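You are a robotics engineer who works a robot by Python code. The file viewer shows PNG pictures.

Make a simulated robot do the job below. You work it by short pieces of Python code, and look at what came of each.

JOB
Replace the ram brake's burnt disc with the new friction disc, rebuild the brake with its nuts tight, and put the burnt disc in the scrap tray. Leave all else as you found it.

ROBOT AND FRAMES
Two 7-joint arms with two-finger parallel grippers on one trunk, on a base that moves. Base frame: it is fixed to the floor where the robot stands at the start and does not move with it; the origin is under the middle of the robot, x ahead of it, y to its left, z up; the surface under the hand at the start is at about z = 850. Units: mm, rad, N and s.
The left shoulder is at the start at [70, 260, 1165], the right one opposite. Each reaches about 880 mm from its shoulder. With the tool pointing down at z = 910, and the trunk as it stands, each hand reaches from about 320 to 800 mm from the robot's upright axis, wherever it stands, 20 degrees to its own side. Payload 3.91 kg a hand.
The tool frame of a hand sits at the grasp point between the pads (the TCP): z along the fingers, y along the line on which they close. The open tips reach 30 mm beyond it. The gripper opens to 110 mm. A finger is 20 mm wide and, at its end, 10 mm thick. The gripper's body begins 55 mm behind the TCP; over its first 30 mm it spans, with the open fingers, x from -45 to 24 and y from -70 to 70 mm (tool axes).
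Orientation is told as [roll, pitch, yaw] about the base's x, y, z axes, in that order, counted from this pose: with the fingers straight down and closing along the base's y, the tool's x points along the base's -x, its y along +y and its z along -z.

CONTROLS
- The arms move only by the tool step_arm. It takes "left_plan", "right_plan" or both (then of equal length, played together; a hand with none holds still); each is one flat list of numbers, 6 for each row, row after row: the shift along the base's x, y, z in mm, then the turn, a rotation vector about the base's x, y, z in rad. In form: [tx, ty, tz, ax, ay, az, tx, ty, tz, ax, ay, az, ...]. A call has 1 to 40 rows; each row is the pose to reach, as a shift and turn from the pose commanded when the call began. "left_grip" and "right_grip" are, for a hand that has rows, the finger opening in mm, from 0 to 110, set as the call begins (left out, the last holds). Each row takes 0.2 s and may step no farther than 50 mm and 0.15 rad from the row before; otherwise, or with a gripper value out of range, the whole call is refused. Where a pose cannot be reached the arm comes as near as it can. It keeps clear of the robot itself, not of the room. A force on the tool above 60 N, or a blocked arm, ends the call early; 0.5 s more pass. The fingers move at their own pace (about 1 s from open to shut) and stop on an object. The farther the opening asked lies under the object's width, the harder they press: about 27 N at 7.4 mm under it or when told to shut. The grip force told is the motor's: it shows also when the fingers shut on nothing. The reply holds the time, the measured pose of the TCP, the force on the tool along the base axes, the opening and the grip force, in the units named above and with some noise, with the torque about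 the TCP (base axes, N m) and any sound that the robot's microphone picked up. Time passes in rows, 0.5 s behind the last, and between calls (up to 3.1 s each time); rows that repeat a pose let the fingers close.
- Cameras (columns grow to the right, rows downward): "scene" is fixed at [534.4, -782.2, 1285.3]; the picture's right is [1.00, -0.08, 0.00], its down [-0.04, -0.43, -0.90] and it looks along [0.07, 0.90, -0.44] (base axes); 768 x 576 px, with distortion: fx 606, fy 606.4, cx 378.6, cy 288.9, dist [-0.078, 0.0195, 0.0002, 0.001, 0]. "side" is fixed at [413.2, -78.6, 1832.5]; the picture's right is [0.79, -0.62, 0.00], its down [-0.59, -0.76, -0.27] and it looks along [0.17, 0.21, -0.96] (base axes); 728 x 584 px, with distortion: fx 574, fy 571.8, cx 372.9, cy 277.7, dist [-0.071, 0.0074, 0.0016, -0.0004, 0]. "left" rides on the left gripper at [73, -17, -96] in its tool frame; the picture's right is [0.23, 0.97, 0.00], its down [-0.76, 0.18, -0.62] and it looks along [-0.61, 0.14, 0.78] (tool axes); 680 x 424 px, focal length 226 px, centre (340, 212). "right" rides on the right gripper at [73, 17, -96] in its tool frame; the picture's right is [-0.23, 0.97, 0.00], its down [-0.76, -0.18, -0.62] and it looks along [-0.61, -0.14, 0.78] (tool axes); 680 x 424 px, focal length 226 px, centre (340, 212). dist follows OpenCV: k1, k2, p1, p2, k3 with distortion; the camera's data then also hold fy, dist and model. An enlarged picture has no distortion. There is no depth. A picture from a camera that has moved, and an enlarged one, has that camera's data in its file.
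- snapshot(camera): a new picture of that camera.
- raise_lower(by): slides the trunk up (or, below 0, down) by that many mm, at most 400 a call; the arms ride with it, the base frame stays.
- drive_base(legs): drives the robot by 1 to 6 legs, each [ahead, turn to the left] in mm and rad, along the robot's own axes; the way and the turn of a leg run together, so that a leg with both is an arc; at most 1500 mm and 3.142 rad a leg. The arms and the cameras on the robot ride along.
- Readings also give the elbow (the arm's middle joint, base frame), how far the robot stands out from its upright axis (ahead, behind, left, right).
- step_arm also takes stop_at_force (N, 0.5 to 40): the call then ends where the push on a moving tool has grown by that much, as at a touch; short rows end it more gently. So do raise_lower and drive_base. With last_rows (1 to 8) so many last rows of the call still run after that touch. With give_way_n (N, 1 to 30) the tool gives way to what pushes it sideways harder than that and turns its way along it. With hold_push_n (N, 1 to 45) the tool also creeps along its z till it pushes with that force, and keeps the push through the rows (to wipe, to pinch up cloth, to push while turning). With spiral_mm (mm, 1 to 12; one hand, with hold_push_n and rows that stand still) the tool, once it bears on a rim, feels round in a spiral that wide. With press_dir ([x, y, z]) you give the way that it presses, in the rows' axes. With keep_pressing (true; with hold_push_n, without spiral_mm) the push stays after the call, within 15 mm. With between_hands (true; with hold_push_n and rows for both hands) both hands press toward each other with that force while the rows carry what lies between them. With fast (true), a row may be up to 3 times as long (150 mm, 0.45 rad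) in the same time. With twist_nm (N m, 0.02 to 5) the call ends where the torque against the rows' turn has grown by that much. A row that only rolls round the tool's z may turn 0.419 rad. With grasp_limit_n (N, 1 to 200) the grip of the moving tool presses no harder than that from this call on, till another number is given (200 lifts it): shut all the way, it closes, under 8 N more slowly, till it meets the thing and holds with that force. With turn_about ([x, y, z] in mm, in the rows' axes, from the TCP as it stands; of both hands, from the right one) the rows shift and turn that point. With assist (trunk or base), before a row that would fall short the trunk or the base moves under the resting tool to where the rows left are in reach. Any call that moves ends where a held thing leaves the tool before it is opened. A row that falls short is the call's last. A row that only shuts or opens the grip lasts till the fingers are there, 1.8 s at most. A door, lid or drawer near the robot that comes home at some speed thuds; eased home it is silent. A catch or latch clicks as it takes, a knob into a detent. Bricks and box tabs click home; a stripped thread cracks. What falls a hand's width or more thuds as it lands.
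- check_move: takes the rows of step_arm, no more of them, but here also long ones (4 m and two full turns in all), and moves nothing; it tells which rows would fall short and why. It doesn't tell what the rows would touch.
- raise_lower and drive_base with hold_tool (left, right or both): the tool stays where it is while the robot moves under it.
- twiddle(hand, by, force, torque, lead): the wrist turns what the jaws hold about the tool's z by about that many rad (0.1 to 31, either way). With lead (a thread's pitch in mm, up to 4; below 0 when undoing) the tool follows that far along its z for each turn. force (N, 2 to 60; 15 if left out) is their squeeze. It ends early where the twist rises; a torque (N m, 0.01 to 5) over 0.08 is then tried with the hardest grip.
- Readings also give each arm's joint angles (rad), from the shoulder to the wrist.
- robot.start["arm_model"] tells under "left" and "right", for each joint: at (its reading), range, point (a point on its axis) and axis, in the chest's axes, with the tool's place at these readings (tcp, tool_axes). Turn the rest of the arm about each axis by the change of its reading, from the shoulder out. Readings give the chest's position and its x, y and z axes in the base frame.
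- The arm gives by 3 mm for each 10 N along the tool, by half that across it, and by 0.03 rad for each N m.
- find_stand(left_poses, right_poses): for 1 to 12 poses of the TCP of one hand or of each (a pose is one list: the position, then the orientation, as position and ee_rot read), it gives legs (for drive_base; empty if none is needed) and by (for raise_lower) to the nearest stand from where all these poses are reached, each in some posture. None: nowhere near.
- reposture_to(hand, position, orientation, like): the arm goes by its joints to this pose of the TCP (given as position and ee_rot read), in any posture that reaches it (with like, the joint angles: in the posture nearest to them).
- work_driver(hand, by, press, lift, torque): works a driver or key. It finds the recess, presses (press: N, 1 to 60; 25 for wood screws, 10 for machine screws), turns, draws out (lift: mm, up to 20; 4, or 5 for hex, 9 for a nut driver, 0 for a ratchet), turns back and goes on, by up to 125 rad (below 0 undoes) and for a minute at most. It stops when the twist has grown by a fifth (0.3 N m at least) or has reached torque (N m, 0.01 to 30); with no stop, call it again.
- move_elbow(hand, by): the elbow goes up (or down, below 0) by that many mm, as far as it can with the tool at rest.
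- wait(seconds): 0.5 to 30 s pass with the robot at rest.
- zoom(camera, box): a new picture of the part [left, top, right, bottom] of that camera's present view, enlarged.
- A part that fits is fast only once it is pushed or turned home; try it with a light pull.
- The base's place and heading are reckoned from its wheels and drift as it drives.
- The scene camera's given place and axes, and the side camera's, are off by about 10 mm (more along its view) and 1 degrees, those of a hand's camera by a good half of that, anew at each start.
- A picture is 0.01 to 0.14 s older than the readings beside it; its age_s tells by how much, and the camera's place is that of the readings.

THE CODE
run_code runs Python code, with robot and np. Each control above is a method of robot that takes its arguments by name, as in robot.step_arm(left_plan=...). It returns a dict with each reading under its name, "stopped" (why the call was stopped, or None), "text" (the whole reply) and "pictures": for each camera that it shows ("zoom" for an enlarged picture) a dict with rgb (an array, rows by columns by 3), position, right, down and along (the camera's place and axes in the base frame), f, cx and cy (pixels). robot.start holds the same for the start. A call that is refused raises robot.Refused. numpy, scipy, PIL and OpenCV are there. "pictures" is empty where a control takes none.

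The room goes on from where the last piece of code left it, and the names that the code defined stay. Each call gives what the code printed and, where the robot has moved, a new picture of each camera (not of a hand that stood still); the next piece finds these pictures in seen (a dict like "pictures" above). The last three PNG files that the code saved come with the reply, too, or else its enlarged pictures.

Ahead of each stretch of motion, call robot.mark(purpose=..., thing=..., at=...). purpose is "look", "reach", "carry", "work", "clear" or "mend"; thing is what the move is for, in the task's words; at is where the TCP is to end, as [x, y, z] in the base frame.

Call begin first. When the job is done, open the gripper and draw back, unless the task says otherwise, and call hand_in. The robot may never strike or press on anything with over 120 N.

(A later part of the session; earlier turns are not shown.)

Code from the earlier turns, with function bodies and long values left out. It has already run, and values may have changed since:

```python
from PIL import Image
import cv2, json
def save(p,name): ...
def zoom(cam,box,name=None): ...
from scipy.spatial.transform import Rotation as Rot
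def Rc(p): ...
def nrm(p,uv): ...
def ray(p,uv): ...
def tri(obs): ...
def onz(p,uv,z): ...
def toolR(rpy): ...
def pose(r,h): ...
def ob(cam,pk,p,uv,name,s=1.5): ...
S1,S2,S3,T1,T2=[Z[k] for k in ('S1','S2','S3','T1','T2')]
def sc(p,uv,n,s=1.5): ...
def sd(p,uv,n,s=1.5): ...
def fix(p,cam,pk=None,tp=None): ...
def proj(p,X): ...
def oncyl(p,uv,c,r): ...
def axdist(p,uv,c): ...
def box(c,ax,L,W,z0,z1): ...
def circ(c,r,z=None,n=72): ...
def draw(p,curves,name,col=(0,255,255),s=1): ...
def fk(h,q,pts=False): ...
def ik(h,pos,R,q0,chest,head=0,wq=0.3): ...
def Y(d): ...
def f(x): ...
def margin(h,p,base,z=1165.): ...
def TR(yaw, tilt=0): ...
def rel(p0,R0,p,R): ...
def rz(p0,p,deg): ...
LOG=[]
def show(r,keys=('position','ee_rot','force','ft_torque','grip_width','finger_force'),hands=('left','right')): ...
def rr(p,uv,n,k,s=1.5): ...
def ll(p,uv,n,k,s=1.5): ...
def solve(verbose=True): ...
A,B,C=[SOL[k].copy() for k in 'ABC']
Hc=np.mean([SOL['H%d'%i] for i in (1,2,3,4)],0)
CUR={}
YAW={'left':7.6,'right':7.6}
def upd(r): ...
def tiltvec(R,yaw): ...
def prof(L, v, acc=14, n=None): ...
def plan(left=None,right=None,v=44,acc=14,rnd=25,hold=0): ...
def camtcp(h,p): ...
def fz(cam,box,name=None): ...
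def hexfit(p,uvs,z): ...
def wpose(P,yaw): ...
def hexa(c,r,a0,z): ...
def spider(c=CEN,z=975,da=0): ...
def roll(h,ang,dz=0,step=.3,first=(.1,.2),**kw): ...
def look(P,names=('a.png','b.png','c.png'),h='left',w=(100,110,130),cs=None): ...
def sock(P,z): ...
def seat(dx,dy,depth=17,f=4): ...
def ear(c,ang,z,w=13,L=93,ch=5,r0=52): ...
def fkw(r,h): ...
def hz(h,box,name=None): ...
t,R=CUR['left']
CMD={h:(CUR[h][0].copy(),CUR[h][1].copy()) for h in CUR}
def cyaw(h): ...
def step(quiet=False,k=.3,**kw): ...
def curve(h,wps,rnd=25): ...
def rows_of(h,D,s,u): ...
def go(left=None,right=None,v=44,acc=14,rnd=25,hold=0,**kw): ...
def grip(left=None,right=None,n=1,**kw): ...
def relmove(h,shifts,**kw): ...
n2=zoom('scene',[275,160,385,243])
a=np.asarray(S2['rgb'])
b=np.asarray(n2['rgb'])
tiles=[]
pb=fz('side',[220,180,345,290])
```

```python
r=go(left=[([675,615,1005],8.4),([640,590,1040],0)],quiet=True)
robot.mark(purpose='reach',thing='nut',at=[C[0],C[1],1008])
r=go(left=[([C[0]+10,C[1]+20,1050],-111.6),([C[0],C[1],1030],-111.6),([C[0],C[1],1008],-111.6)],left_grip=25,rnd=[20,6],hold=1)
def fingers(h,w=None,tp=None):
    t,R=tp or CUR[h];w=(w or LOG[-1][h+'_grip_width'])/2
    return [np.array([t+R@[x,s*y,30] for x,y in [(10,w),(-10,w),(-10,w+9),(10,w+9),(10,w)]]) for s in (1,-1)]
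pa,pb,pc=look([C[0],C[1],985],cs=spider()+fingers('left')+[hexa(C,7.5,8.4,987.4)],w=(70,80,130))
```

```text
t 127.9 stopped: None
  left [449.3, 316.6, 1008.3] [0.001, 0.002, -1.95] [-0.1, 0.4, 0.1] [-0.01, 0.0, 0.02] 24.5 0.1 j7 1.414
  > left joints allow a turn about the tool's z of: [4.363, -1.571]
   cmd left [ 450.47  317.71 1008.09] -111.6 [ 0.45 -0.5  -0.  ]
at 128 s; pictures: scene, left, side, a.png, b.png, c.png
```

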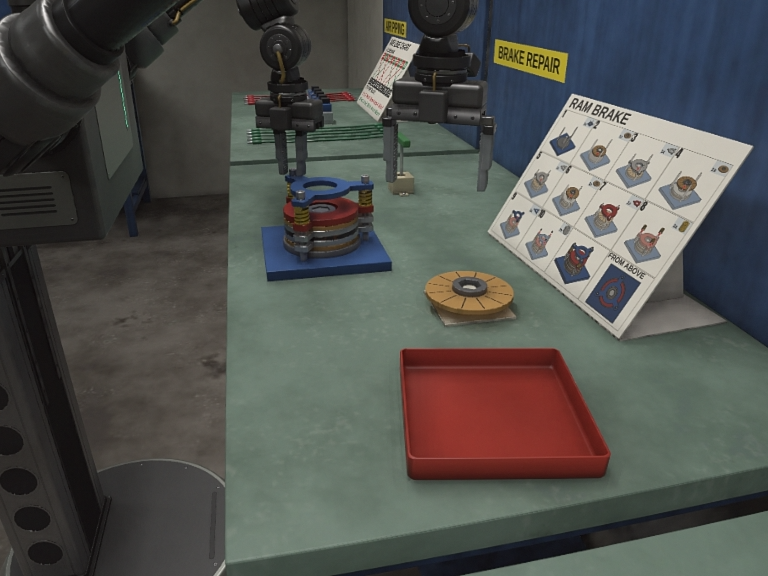

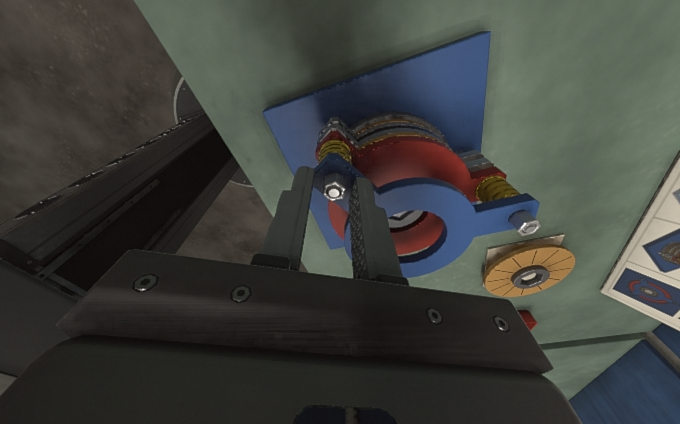

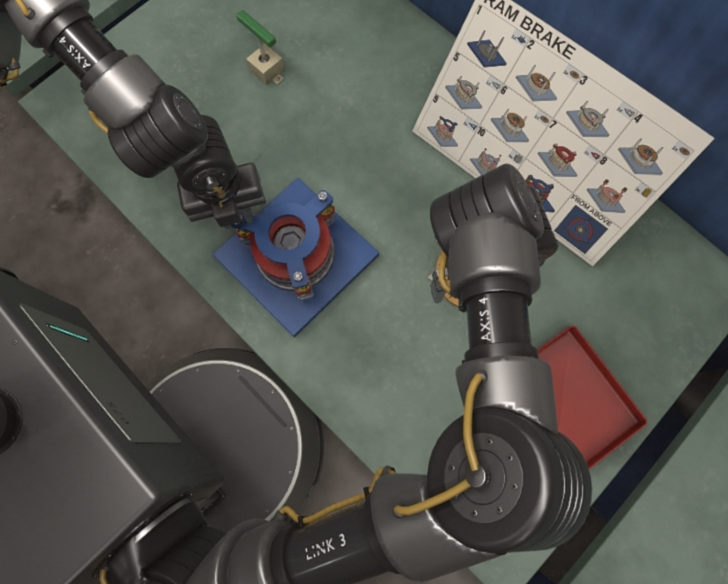

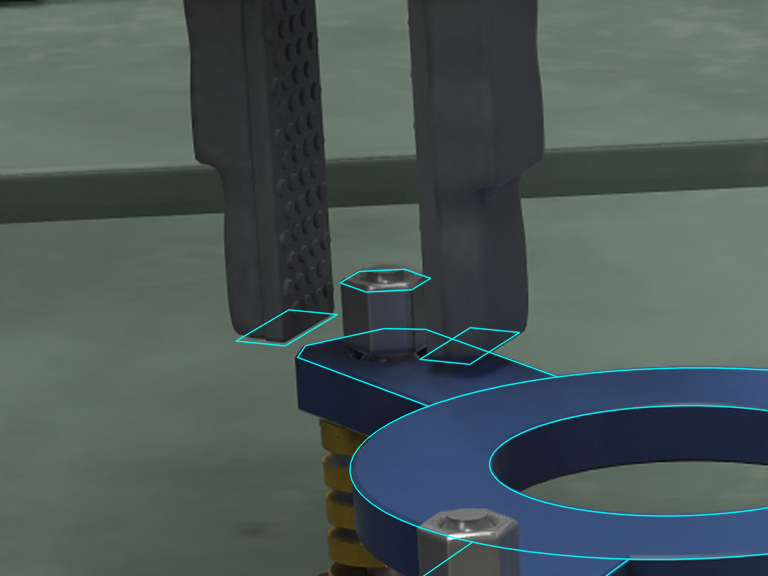

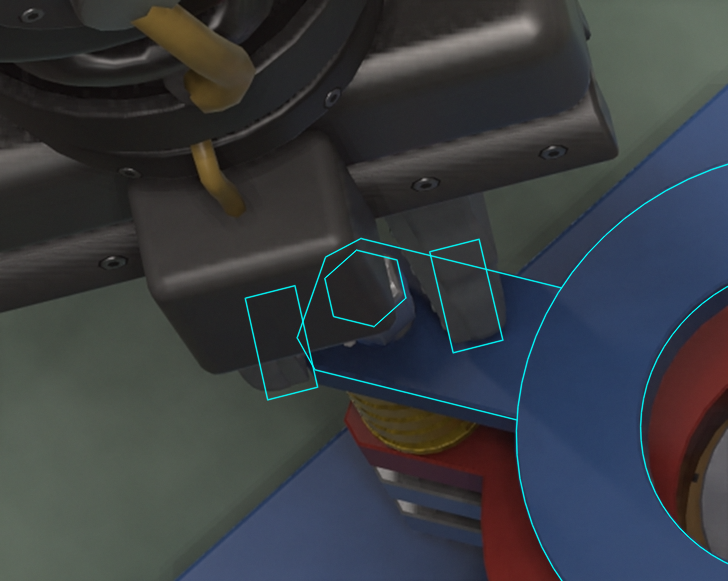

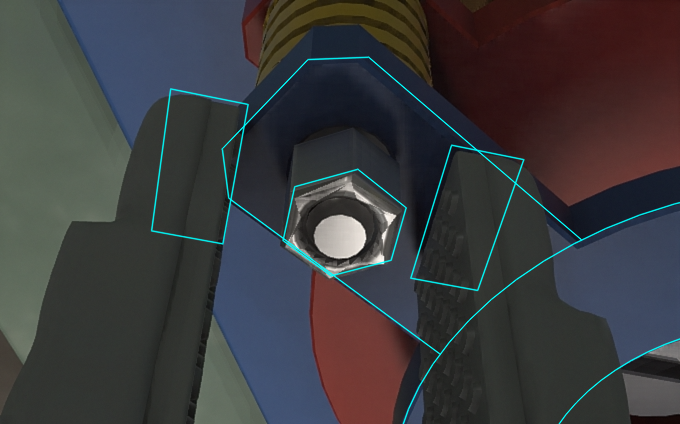

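```python
robot.mark(purpose='work',thing='nut',at=[C[0],C[1],1021])
r=relmove('left',[(1.0,.9,-.3)])
r=upd(robot.twiddle(hand='left',by=-31,force=12,lead=-1.25));show(r,hands=['left']);print(YAW)
pa,pb,pc=look([C[0],C[1],988],cs=spider()+fingers('left')+[hexa(C,7.5,8.4,987.4)],w=(70,80,130),names=('a.png',None,'c.png'))
```

```text
t 128.3 stopped: None
  left [450.7, 317.3, 1009.0] [0.001, 0.0, -1.95] [0.4, 0.0, 0.8] [0.0, 0.02, -0.01] 24.5 0.0 j7 1.408
  > left joints allow a turn about the tool's z of: [4.363, -1.571]
   cmd left [ 451.24  318.22 1008.15] -111.7 [ 0.2  -0.63 -0.  ]
t 195.9 stopped: None
  left [450.1, 318.8, 1012.7] [-0.003, 0.018, -0.724] [0.9, 0.0, 0.7] [0.02, -0.01, -0.03] 21.7 0.0 j7 2.601
  > fingers rolled: -16.93
  > strokes: 6
{'left': np.float64(-41.4821443674716), 'right': np.float64(-111.61217849148436)}
at 196 s; pictures: scene, left, side, a.png, c.png
```

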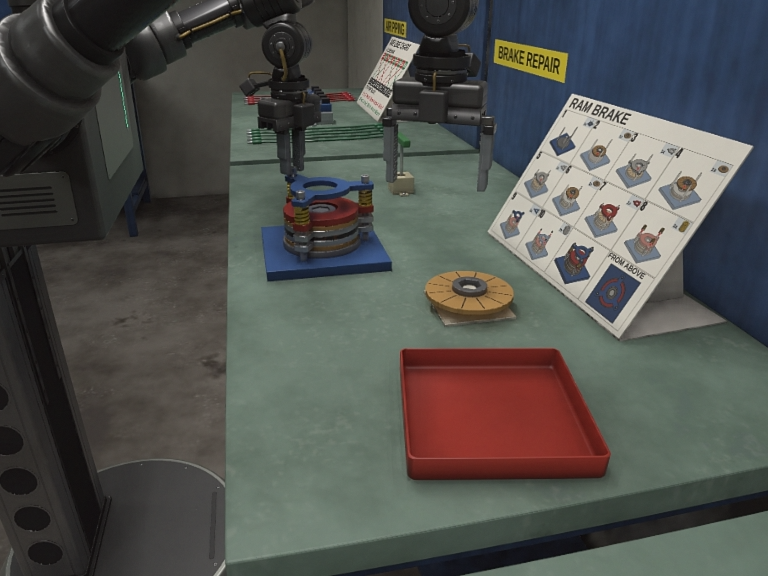

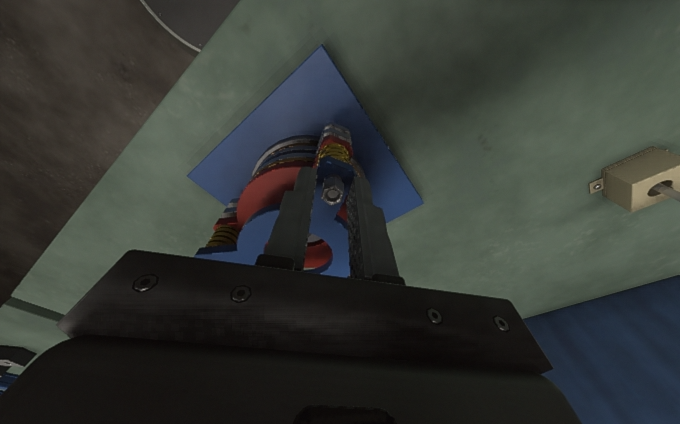

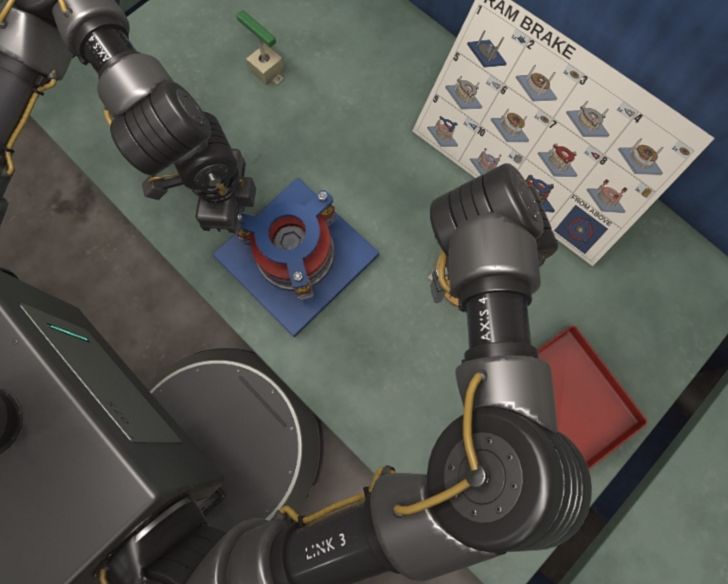

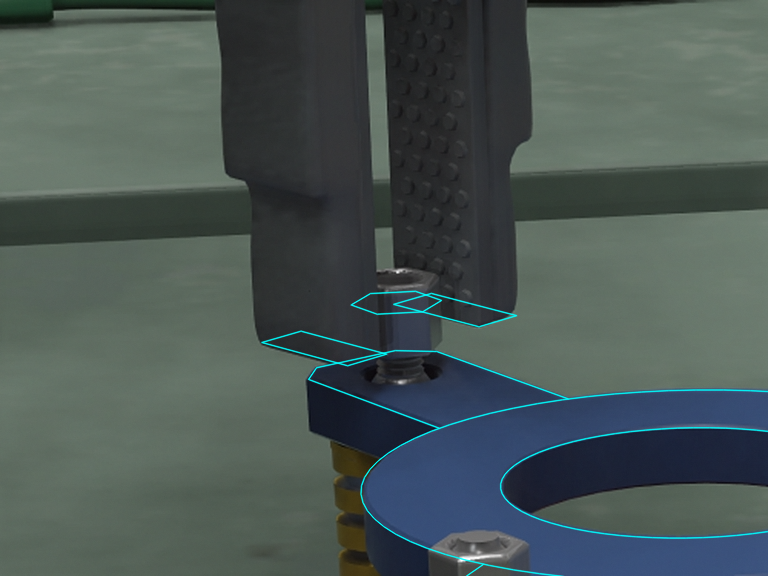

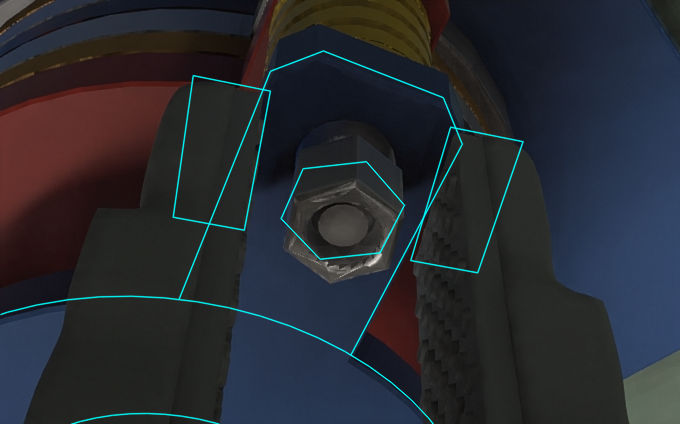

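```python
CMD['left']=(CUR['left'][0].copy(),CUR['left'][1].copy())
def rollu(ang,mx=.41):
    n=1
    while True:
        w=np.array([min(mx,.14*(i+1),.16*(n-i)) for i in range(n)])
        if w.sum()>=abs(ang): break
        n+=1
    return np.cumsum(w)/w.sum()
def stroke(h,ang,dz,g,pre=2,fixto=None,extra=(),**kw):
    # ang>0: counterclockwise from above
    t,R=CMD[h];d=np.zeros(3);Q=Rot.identity()
    if fixto is not None:
        d=np.array(fixto)-t;Q=Rot.from_rotvec(-tiltvec(R,cyaw(h)))
    ax=-(Q.as_matrix()@R)[:,2]
    rows=[np.r_[d*(i+1)/pre,Q.as_rotvec()*(i+1)/pre] for i in range(pre)]
    for u in rollu(ang):
        rv=(Rot.from_rotvec(ax*ang*u)*Q).as_rotvec();a=np.linalg.norm(rv)
        if abs(ang*u)>3 and rv[2]*ang<0: rv=rv/a*(a-2*np.pi)
        rows.append(np.r_[d+[0,0,dz*u],rv])
    last=rows[-1]
    for e in extra: rows.append(last+np.r_[0,0,e,0,0,0])
    if g is not None: kw[h+'_grip']=g
    r=relmove(h,rows,quiet=True,k=.2,**kw)
    print('%s t=%.0f'%('turn' if g is None or g<15 else 'back',r['t']),r[h+'_position'],round(YAW[h],1),'F',r[h+'_force'],'T',r[h+'_ft_torque'],'w',r[h+'_grip_width'],r[h+'_finger_force'],r['stopped'] or '',*[l for l in r['text'].split('\n') if 'sound' in l or 'short' in l])
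    return r
S300=np.radians(300);LEAD=1.25/(2*np.pi)
rise=3.8
for i in range(2):
    r=stroke('left',-S300,0,None if i==0 else 22,fixto=[C[0],C[1],1007.7+rise]) 
    r=stroke('left',S300,S300*LEAD,10,twist_nm=.4);rise+=S300*LEAD
    if r['stopped']: break
pa,pb,pc=look([C[0],C[1],988],cs=spider()+[hexa(C,7.5,8.4,987+rise)],w=(70,80,130),names=('a.png',None,'c.png'))
```

```text
turn t=200 [451.3, 317.8, 1011.9] -341.6 F [-0.3, -0.5, -0.5] T [0.03, -0.01, 0.0] w 21.7 0.0 
turn t=204 [449.9, 317.2, 1012.7] -41.5 F [-0.5, -3.0, -0.6] T [-0.04, 0.04, 0.0] w 12.6 9.3 
back t=208 [449.9, 319.3, 1012.5] -341.5 F [0.8, -0.4, 0.7] T [0.02, 0.03, 0.0] w 21.8 0.1 
turn t=212 [451.4, 318.1, 1013.8] -41.3 F [-0.6, -2.4, -0.4] T [-0.05, 0.07, -0.01] w 12.7 9.5
at 212 s; pictures: scene, left, side, a.png, c.png
```

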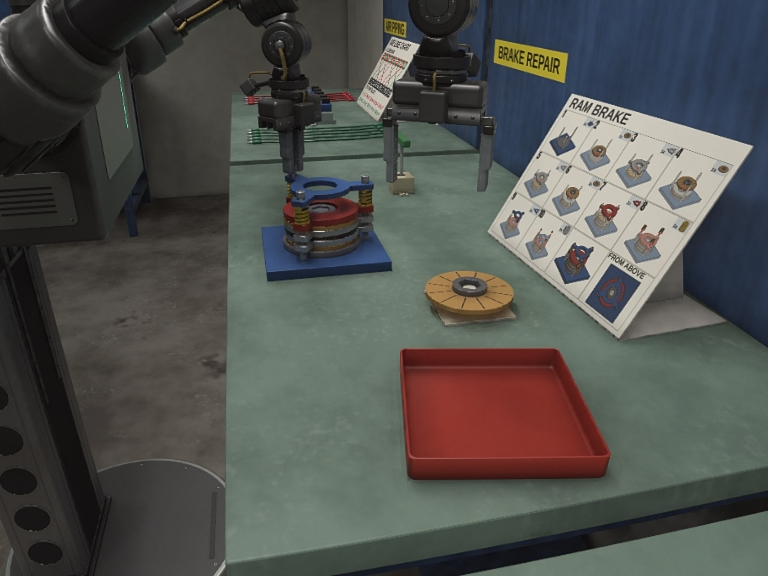

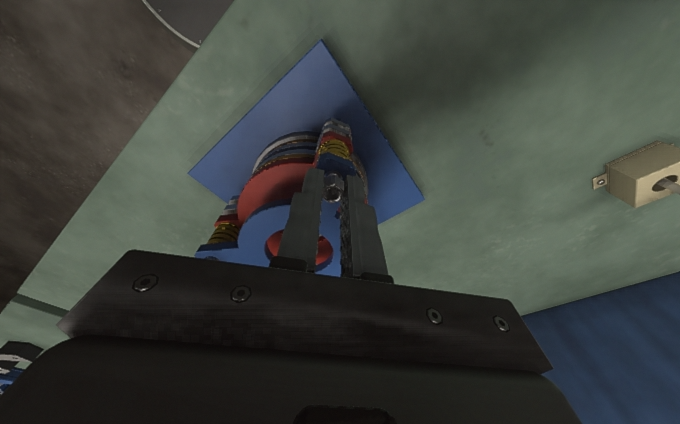

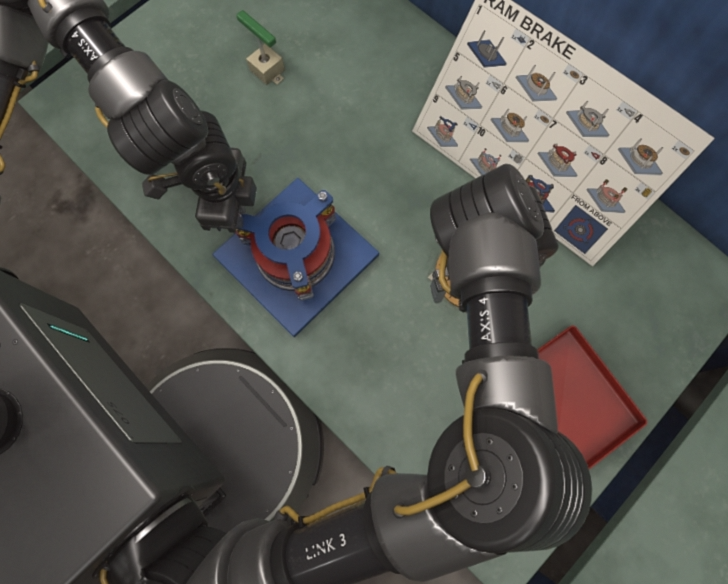

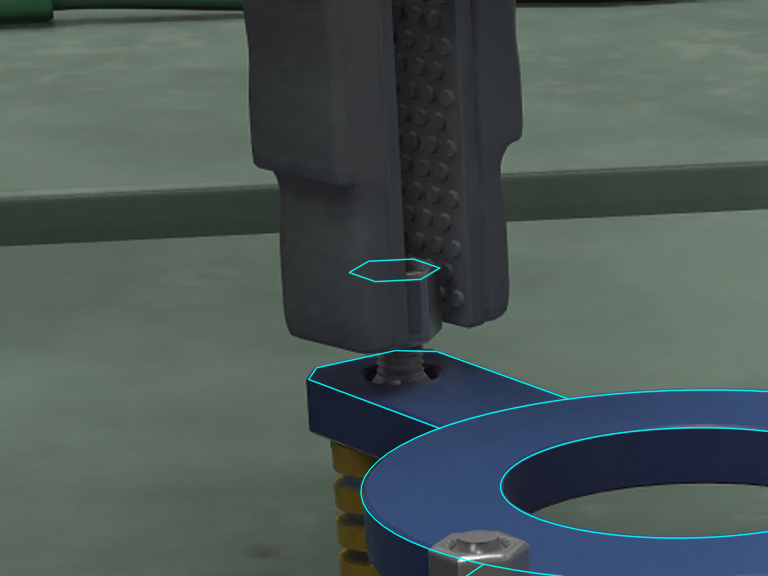

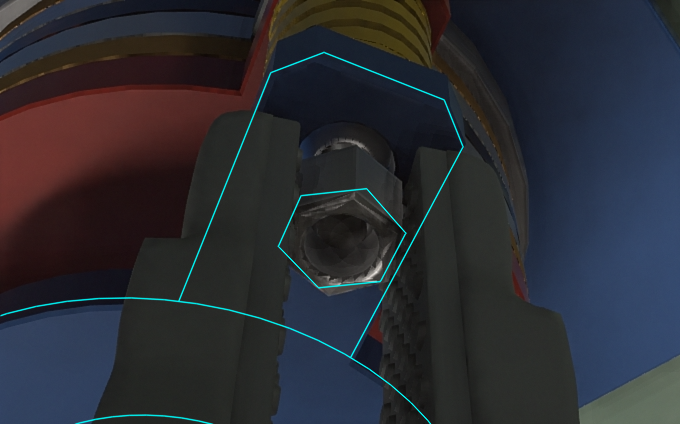

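```python
def unscrew(P,rise,n=8,first_back=True,test_from=6.5,ang=S300):
    for i in range(n):
        if i or first_back: r=stroke('left',-ang,0,22,fixto=[P[0],P[1],1007.7+rise])
        rise+=ang*LEAD;test=rise>test_from
        r=stroke('left',ang,ang*LEAD,8.5,twist_nm=.4,extra=(2,2) if test else ())
        if r['stopped']: return rise,False
        if test and r['left_force'][2]>-2.2: return rise,True
    return rise,False
rise,free=unscrew(C,rise);print(rise,free)
pa,pb,pc=look([C[0],C[1],990],cs=spider()+[hexa(C,7.5,8.4,987+rise)],w=(70,80,130),names=('a.png',None,'c.png'))
```

```text
back t=216 [451.6, 318.0, 1013.7] -341.7 F [-0.7, -0.4, 0.4] T [0.03, 0.0, -0.02] w 21.8 0.1 
turn t=221 [450.5, 318.4, 1017.7] -41.2 F [0.3, 0.3, 1.6] T [0.01, -0.02, -0.01] w 12.4 13.9 
6.925000000000001 True
at 221 s; pictures: scene, left, side, a.png, c.png
```

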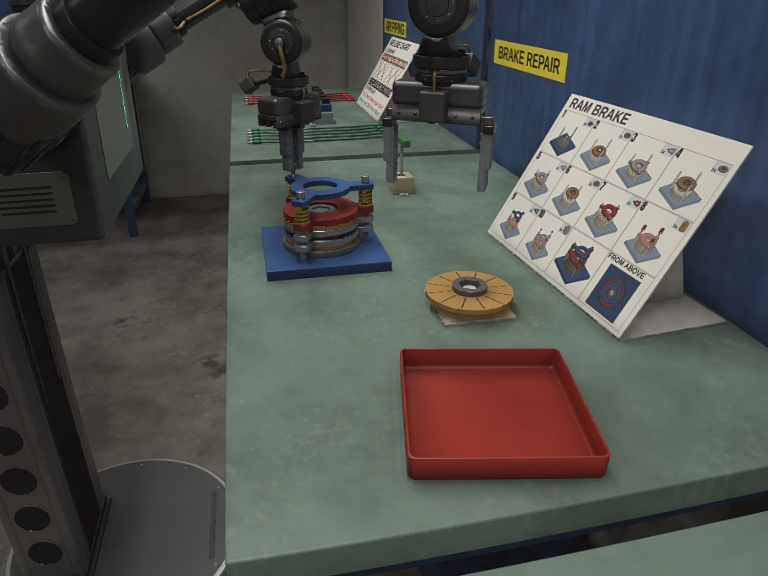

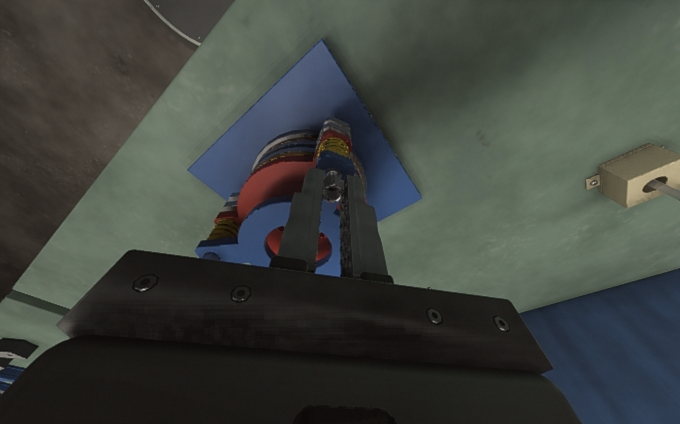

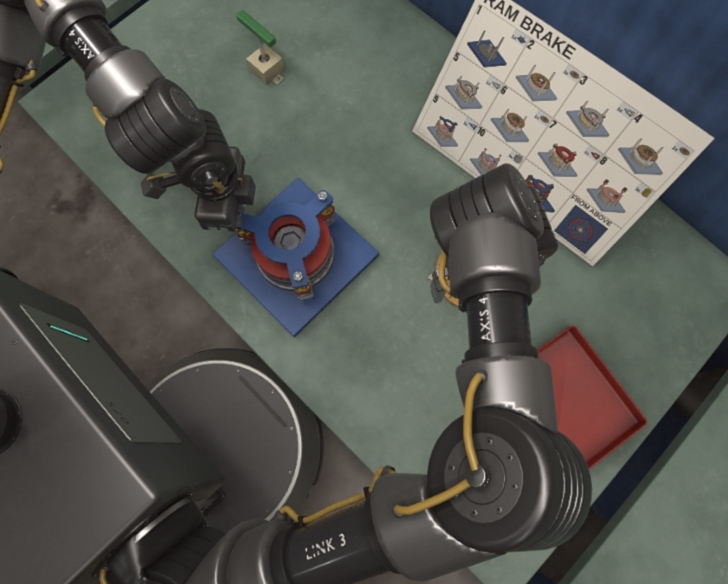

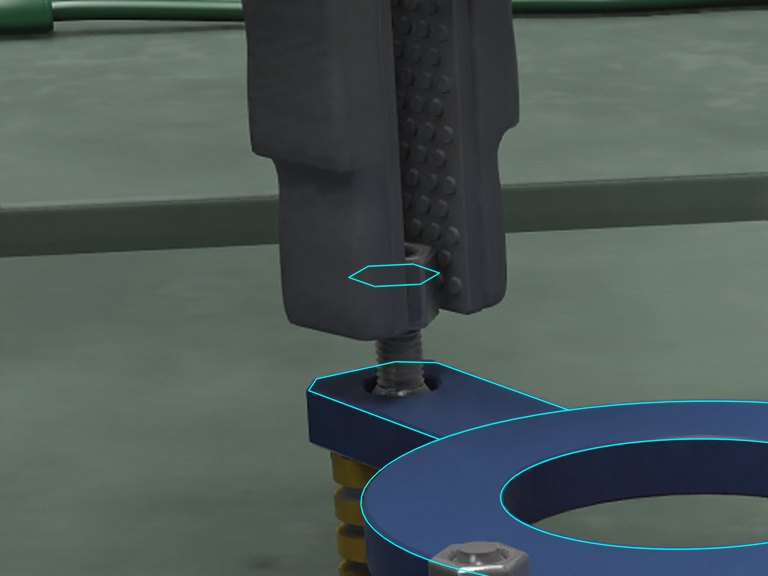

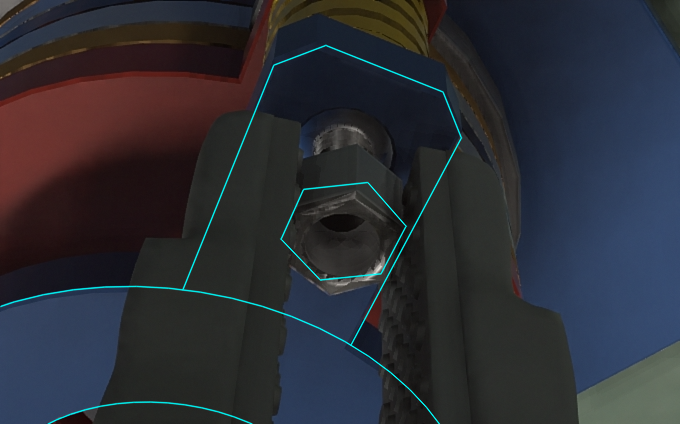

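```python
ca,sa=np.cos(np.radians(8.4)),np.sin(np.radians(8.4))
def TB(u,v,z=850): return np.array([u*ca-v*sa,u*sa+v*ca,z])
NS={'C':TB(470,370),'A':TB(530,370),'B':TB(590,370)};SS={'C':TB(470,430),'A':TB(530,430),'B':TB(590,430)};SP=TB(525,565)
print(NS,SS,SP)
def xy(P,z): return np.array([P[0],P[1],z])
def down(h,d,f=3,v=3,**kw):
    n=max(2,int(np.ceil(d/v)));return relmove(h,[(0,0,-d*(i+1)/n) for i in range(n)],stop_at_force=f,**kw)
P=NS['C'];robot.mark(purpose='carry',thing='nut',at=list(xy(P,883)))
t=CMD['left'][0]
w=[(t+[0,0,24],cyaw('left')),(xy(P,1030),-51.6),(xy(P,888),-51.6)]
print(robot.check_move(**plan(left=w))['text'])
r=go(left=w,rnd=[12,50])
r=down('left',9,f=2.5,v=2)
pa,pb,pc=look(xy(P,856),cs=[hexa(P,7.5,8.4,862)],w=(70,80,130),names=(None,'b.png','c.png'))
```

```text
{'C': array([410.91, 434.69, 850.  ]), 'A': array([470.26, 443.45, 850.  ]), 'B': array([529.62, 452.22, 850.  ])} {'C': array([402.14, 494.05, 850.  ]), 'A': array([461.5 , 502.81, 850.  ]), 'B': array([520.85, 511.58, 850.  ])} [436.83 635.63 850.  ]
every row is in reach
t 222.9 stopped: None
  left [411.0, 433.3, 886.5] [0.0, 0.001, -0.9] [-0.2, -0.9, -0.4] [0.01, -0.01, 0.02] 12.4 13.7 j7 2.264
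  > left joints allow a turn about the tool's z of: [5.236, -0.698]
   cmd left [410.94 434.27 887.55] -51.6 [0.24 0.19 0.  ]
t 224.5 stopped: stopped in row 5 (left hand): the force on the tool changed by as much as was asked; the commanded pose now lies on the row's line, as far along as the tool got
  left [410.8, 434.3, 882.0] [0.0, 0.001, -0.9] [0.4, -1.2, -0.6] [-0.01, 0.02, -0.01] 12.4 14.2 j7 2.257
  > left joints allow a turn about the tool's z of: [5.236, -0.698]
  > stopped in row 5 (left hand): the force on the tool changed by as much as was asked; the commanded pose now lies on the row's line, as far along as the tool got
   cmd left [410.94 434.27 881.96] -51.6 [0.24 0.19 0.  ]
at 224 s; pictures: scene, left, side, b.png, c.png
```

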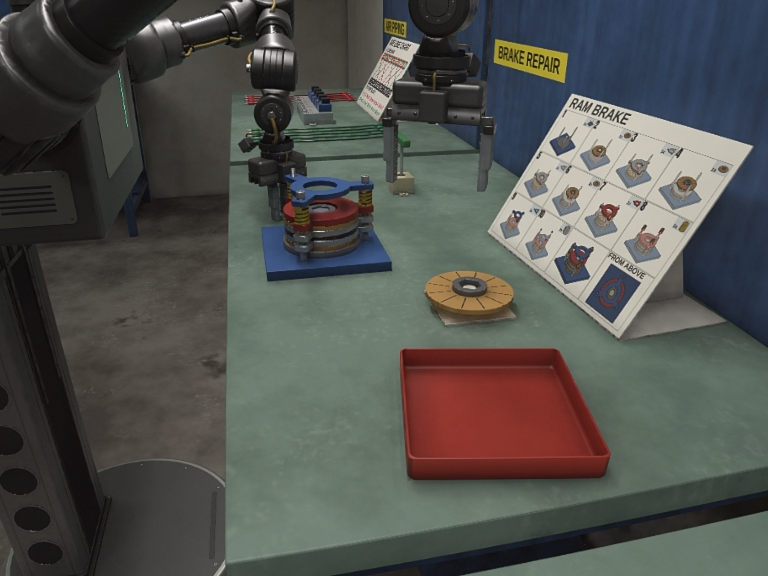

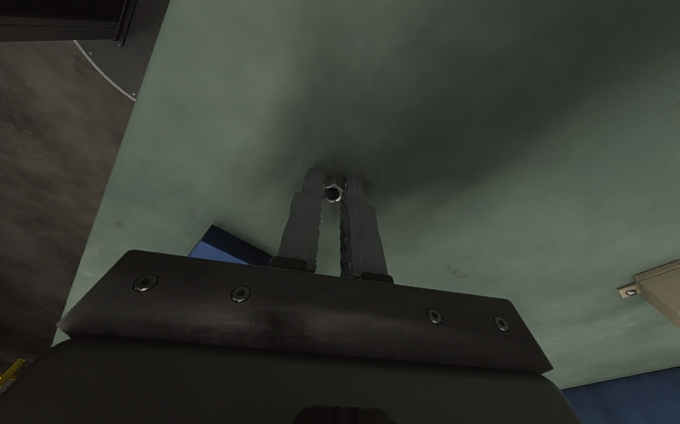

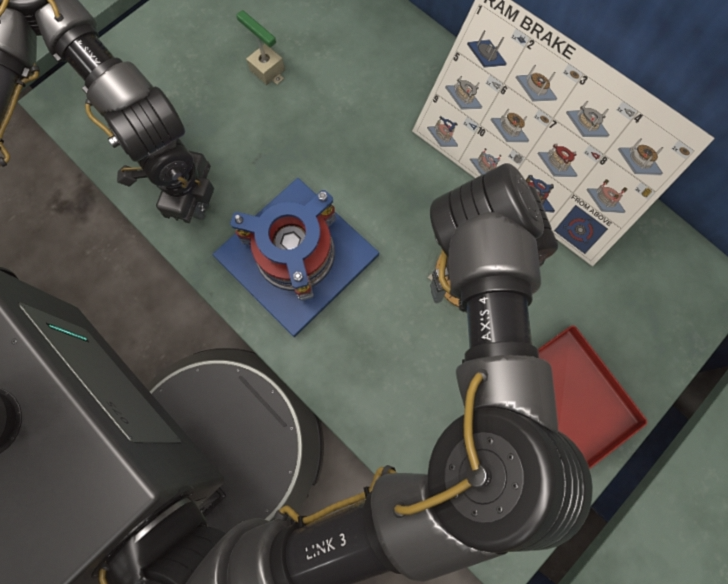

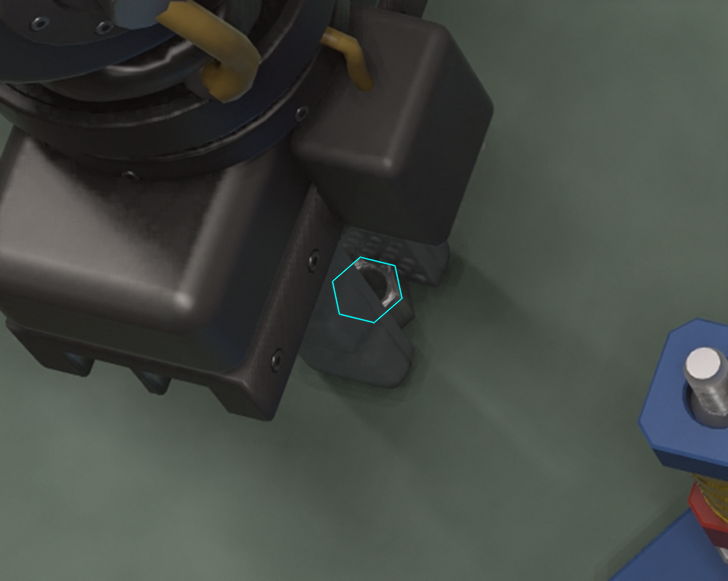

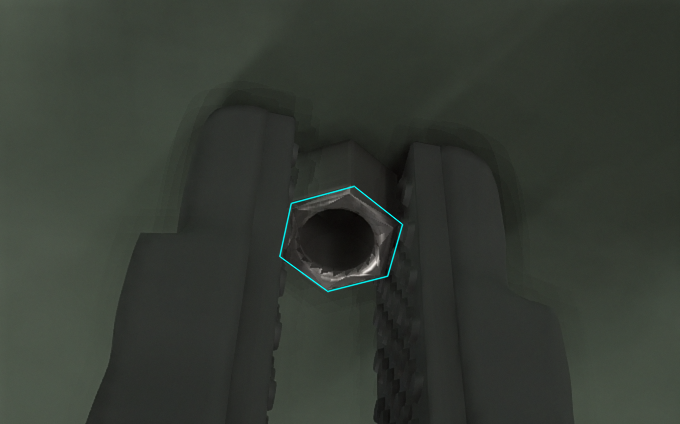

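```python
NUTPOSE={'C':(CUR['left'][0].copy(),YAW['left'])}
def release_go(h,g,wps,**kw):
    pl=plan(**{h:wps},**{k:kw.pop(k) for k in ('v','acc','rnd','hold') if k in kw})
    pl[h+'_plan']=[0.]*12+pl[h+'_plan']
    return step(**pl,**{h+'_grip':g},**kw)
robot.mark(purpose='reach',thing='nut',at=[A[0],A[1],1008])
t=CMD['left'][0]
r=release_go('left',24,[(t+[0,0,40],-51.6),(t+[0,0,175],-100),(xy(A,1050),-231.6),(xy(A,1008.1),-231.6)],rnd=[15,50,15],hold=1)
robot.mark(purpose='work',thing='nut',at=[A[0],A[1],1017])
rise=.4
r=stroke('left',np.pi,np.pi*LEAD,8.5,twist_nm=.4,fixto=xy(A,1008.1));rise+=np.pi*LEAD
pa,pb,pc=look([A[0],A[1],988],cs=spider()+[hexa(A,7.5,8.4,987+rise)],w=(70,80,130),names=('a.png',None,'c.png'))
```

```text
t 231.0 stopped: None
  left [470.2, 181.2, 1006.3] [-0.002, -0.003, 2.238] [-0.4, -0.4, 0.3] [0.01, 0.01, -0.03] 23.8 0.1 j7 -0.606
  > left joints allow a turn about the tool's z of: [2.443, -3.665]
   cmd left [ 470.69  181.09 1007.56] -231.7 [ 1.08  0.09 -0.  ]
turn t=234 [470.8, 181.3, 1005.8] -51.5 F [-2.0, -3.2, -4.1] T [-0.13, 0.0, 0.0] w 12.4 14.0
at 234 s; pictures: scene, left, side, a.png, c.png
```

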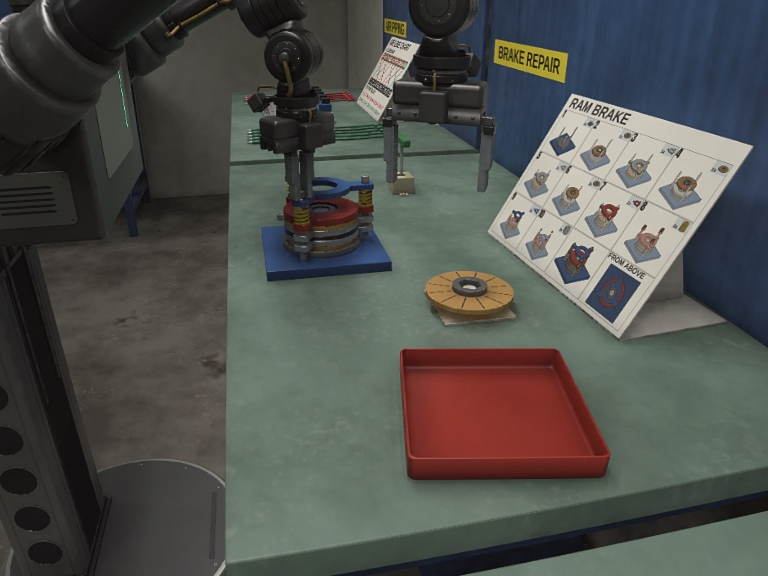

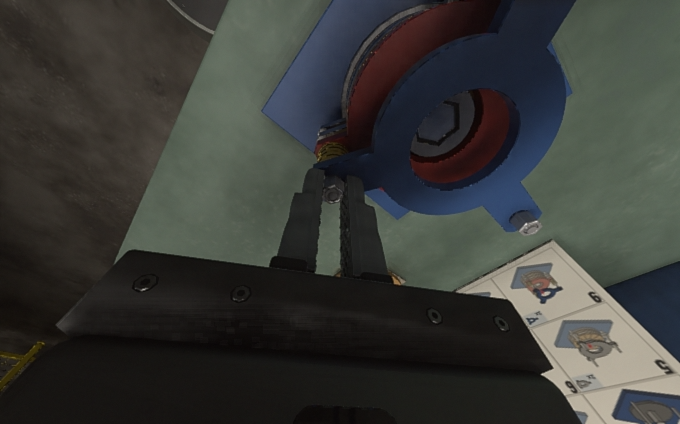

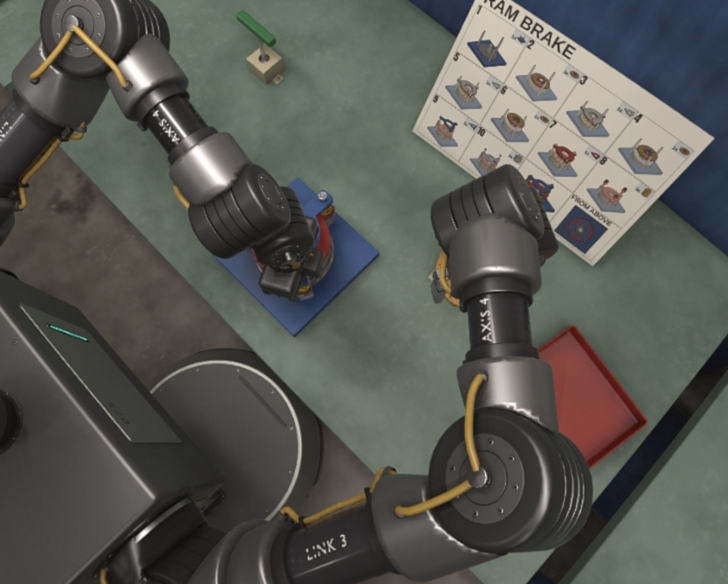

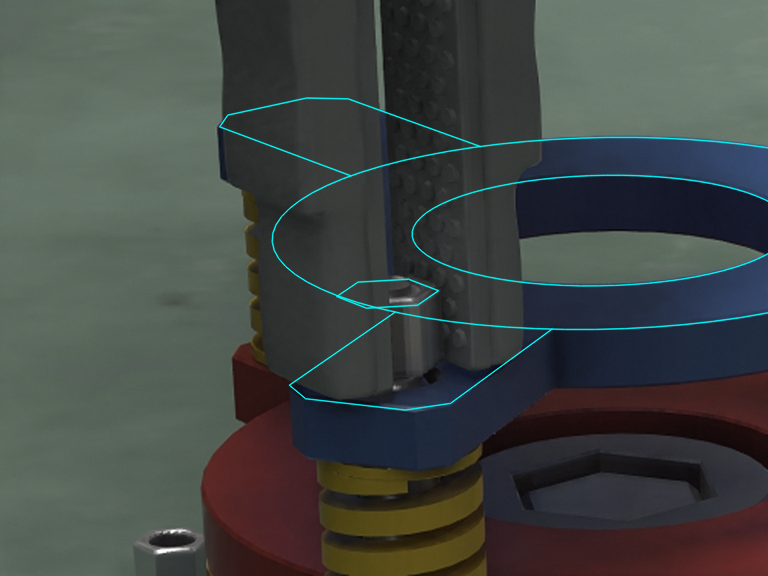

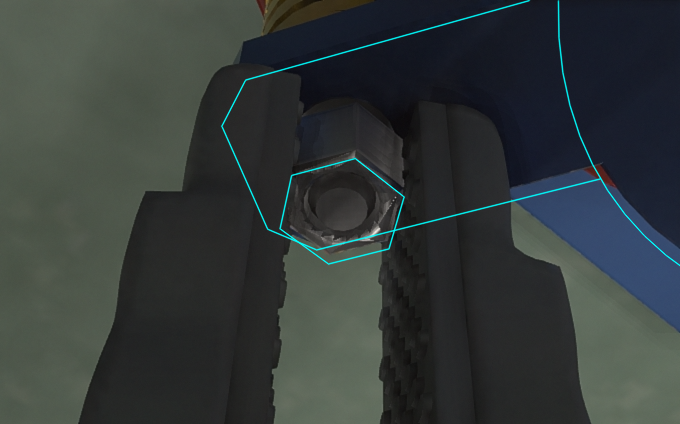

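```python
rise,free=unscrew(A,rise,test_from=5.9);print(rise,free)
pa,pb,pc=look([A[0],A[1],990],cs=spider()+[hexa(A,7.5,8.4,987+rise)],w=(70,80,130),names=('a.png',None,'c.png'))
```

```text
back t=239 [470.8, 181.1, 1008.5] -351.7 F [-0.4, -0.3, 0.1] T [0.03, 0.02, -0.02] w 21.4 0.0 
turn t=243 [470.0, 182.2, 1009.3] -51.4 F [-1.0, -0.4, 3.5] T [0.02, -0.01, -0.04] w 12.5 14.1 
back t=247 [469.9, 180.8, 1010.5] -351.6 F [0.4, -0.4, -0.7] T [-0.01, -0.03, -0.02] w 21.6 0.2 
turn t=251 [470.3, 181.1, 1010.5] -51.3 F [0.8, -2.8, 0.0] T [-0.08, 0.0, -0.03] w 12.2 14.5 
back t=255 [471.9, 181.4, 1009.6] -351.7 F [0.1, 0.6, -0.2] T [-0.01, 0.01, 0.0] w 21.4 0.0 
turn t=259 [471.8, 180.6, 1011.5] -51.5 F [-0.7, -4.4, -1.8] T [-0.09, 0.01, -0.01] w 12.6 14.0 
back t=264 [471.5, 179.4, 1009.3] -351.9 F [0.2, -0.4, 0.0] T [-0.03, -0.02, 0.02] w 21.5 0.0 
turn t=268 [471.1, 180.4, 1011.0] -51.4 F [-1.0, -2.6, -3.9] T [-0.06, 0.03, 0.01] w 12.3 14.1 
back t=273 [471.1, 181.8, 1011.1] -351.6 F [-0.1, 0.1, -0.5] T [-0.02, -0.01, 0.0] w 21.3 0.1 
turn t=277 [471.3, 182.9, 1018.3] -51.2 F [-0.2, -0.2, 1.1] T [0.01, 0.0, -0.02] w 12.5 14.0 
6.233333333333334 True
at 277 s; pictures: scene, left, side, a.png, c.png
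```

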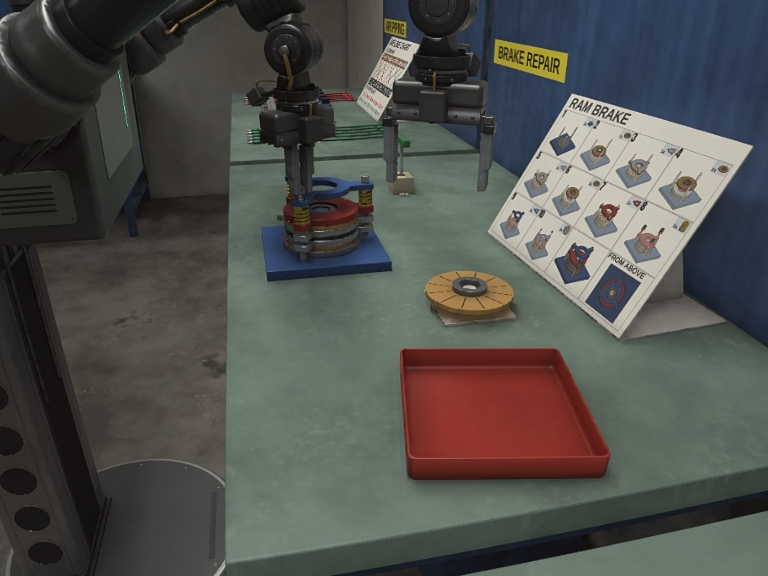

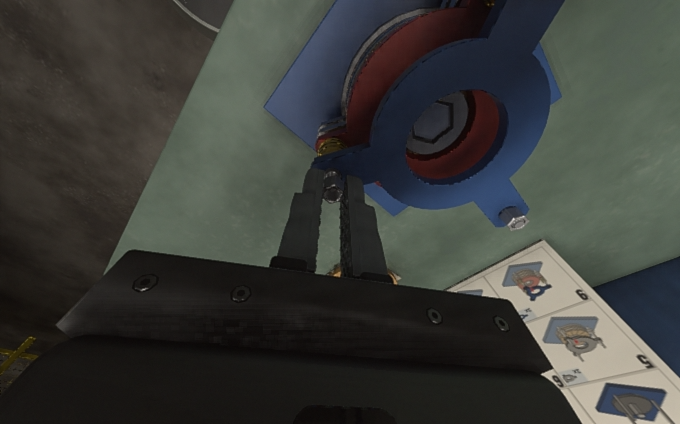

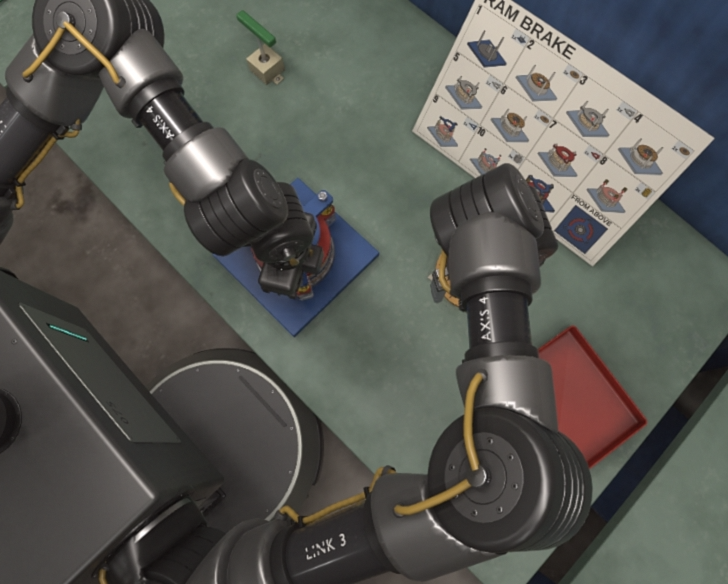

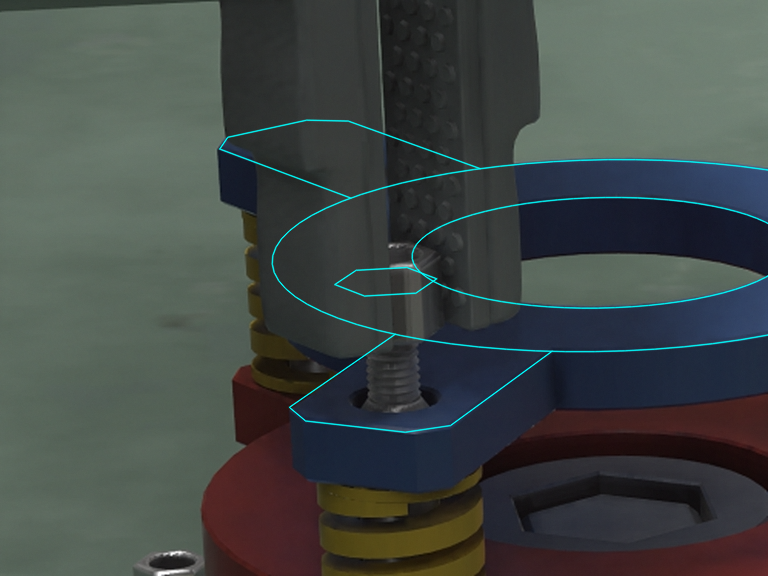

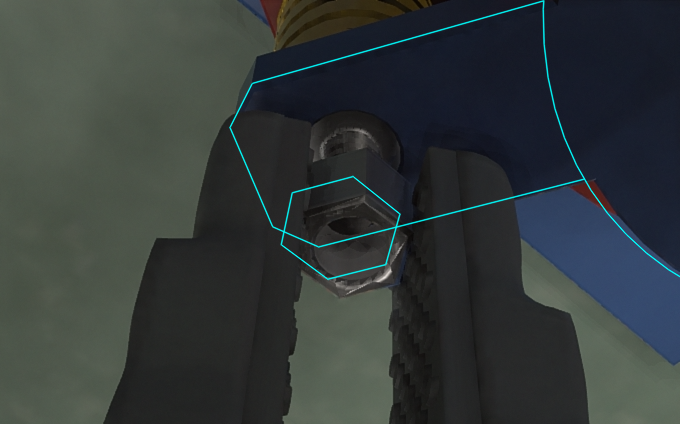

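```python
def put_small(P,zc,yaw,thing,up=24,f=2.5,top=1035):
    robot.mark(purpose='carry',thing=thing,at=list(xy(P,zc)))
    t=CMD['left'][0]
    r=go(left=[(t+[0,0,up],cyaw('left')),(xy(P,max(top,t[2]+up)),yaw),(xy(P,zc+6),yaw)],rnd=[10,50],quiet=True)
    return down('left',11,f=f,v=2)
r=put_small(NS['A'],882,-51.6,'nut',up=28)
assert r['stopped'] and r['left_grip_width']>11
NUTPOSE['A']=(CUR['left'][0].copy(),YAW['left'])
robot.mark(purpose='reach',thing='nut',at=[B[0],B[1],1008])
t=CMD['left'][0]
r=release_go('left',24,[(t+[0,0,40],-51.6),(t+[0,0,175],-100),(xy(B,1050),-231.6),(xy(B,1009),-231.6)],rnd=[15,50,15],hold=1)
pa,pb,pc=look([B[0],B[1],988],cs=spider()+[hexa(B,7.5,8.4,987.4)],w=(70,80,130),names=('a.png',None,'c.png'))
```

```text
t 281.7 stopped: stopped in row 6 (left hand): the force on the tool changed by as much as was asked; the commanded pose now lies on the row's line, as far along as the tool got
  left [471.0, 443.6, 880.3] [-0.002, 0.002, -0.9] [-0.4, -0.5, 0.1] [0.02, -0.02, 0.02] 12.5 14.0 j7 2.047
  > left joints allow a turn about the tool's z of: [5.061, -0.873]
  > stopped in row 6 (left hand): the force on the tool changed by as much as was asked; the commanded pose now lies on the row's line, as far along as the tool got
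   cmd left [470.68 443.82 880.32] -51.6 [-0.16  1.17  0.  ]
t 288.6 stopped: None
  left [579.9, 267.9, 1009.7] [0.004, 0.004, 2.239] [0.1, 0.0, 0.3] [-0.01, 0.01, 0.02] 23.4 0.0 j7 -1.004
  > left joints allow a turn about the tool's z of: [2.094, -4.189]
   cmd left [ 579.72  267.24 1009.21] -231.6 [-1.69  0.2  -0.  ]
at 289 s; pictures: scene, left, side, a.png, c.png
```

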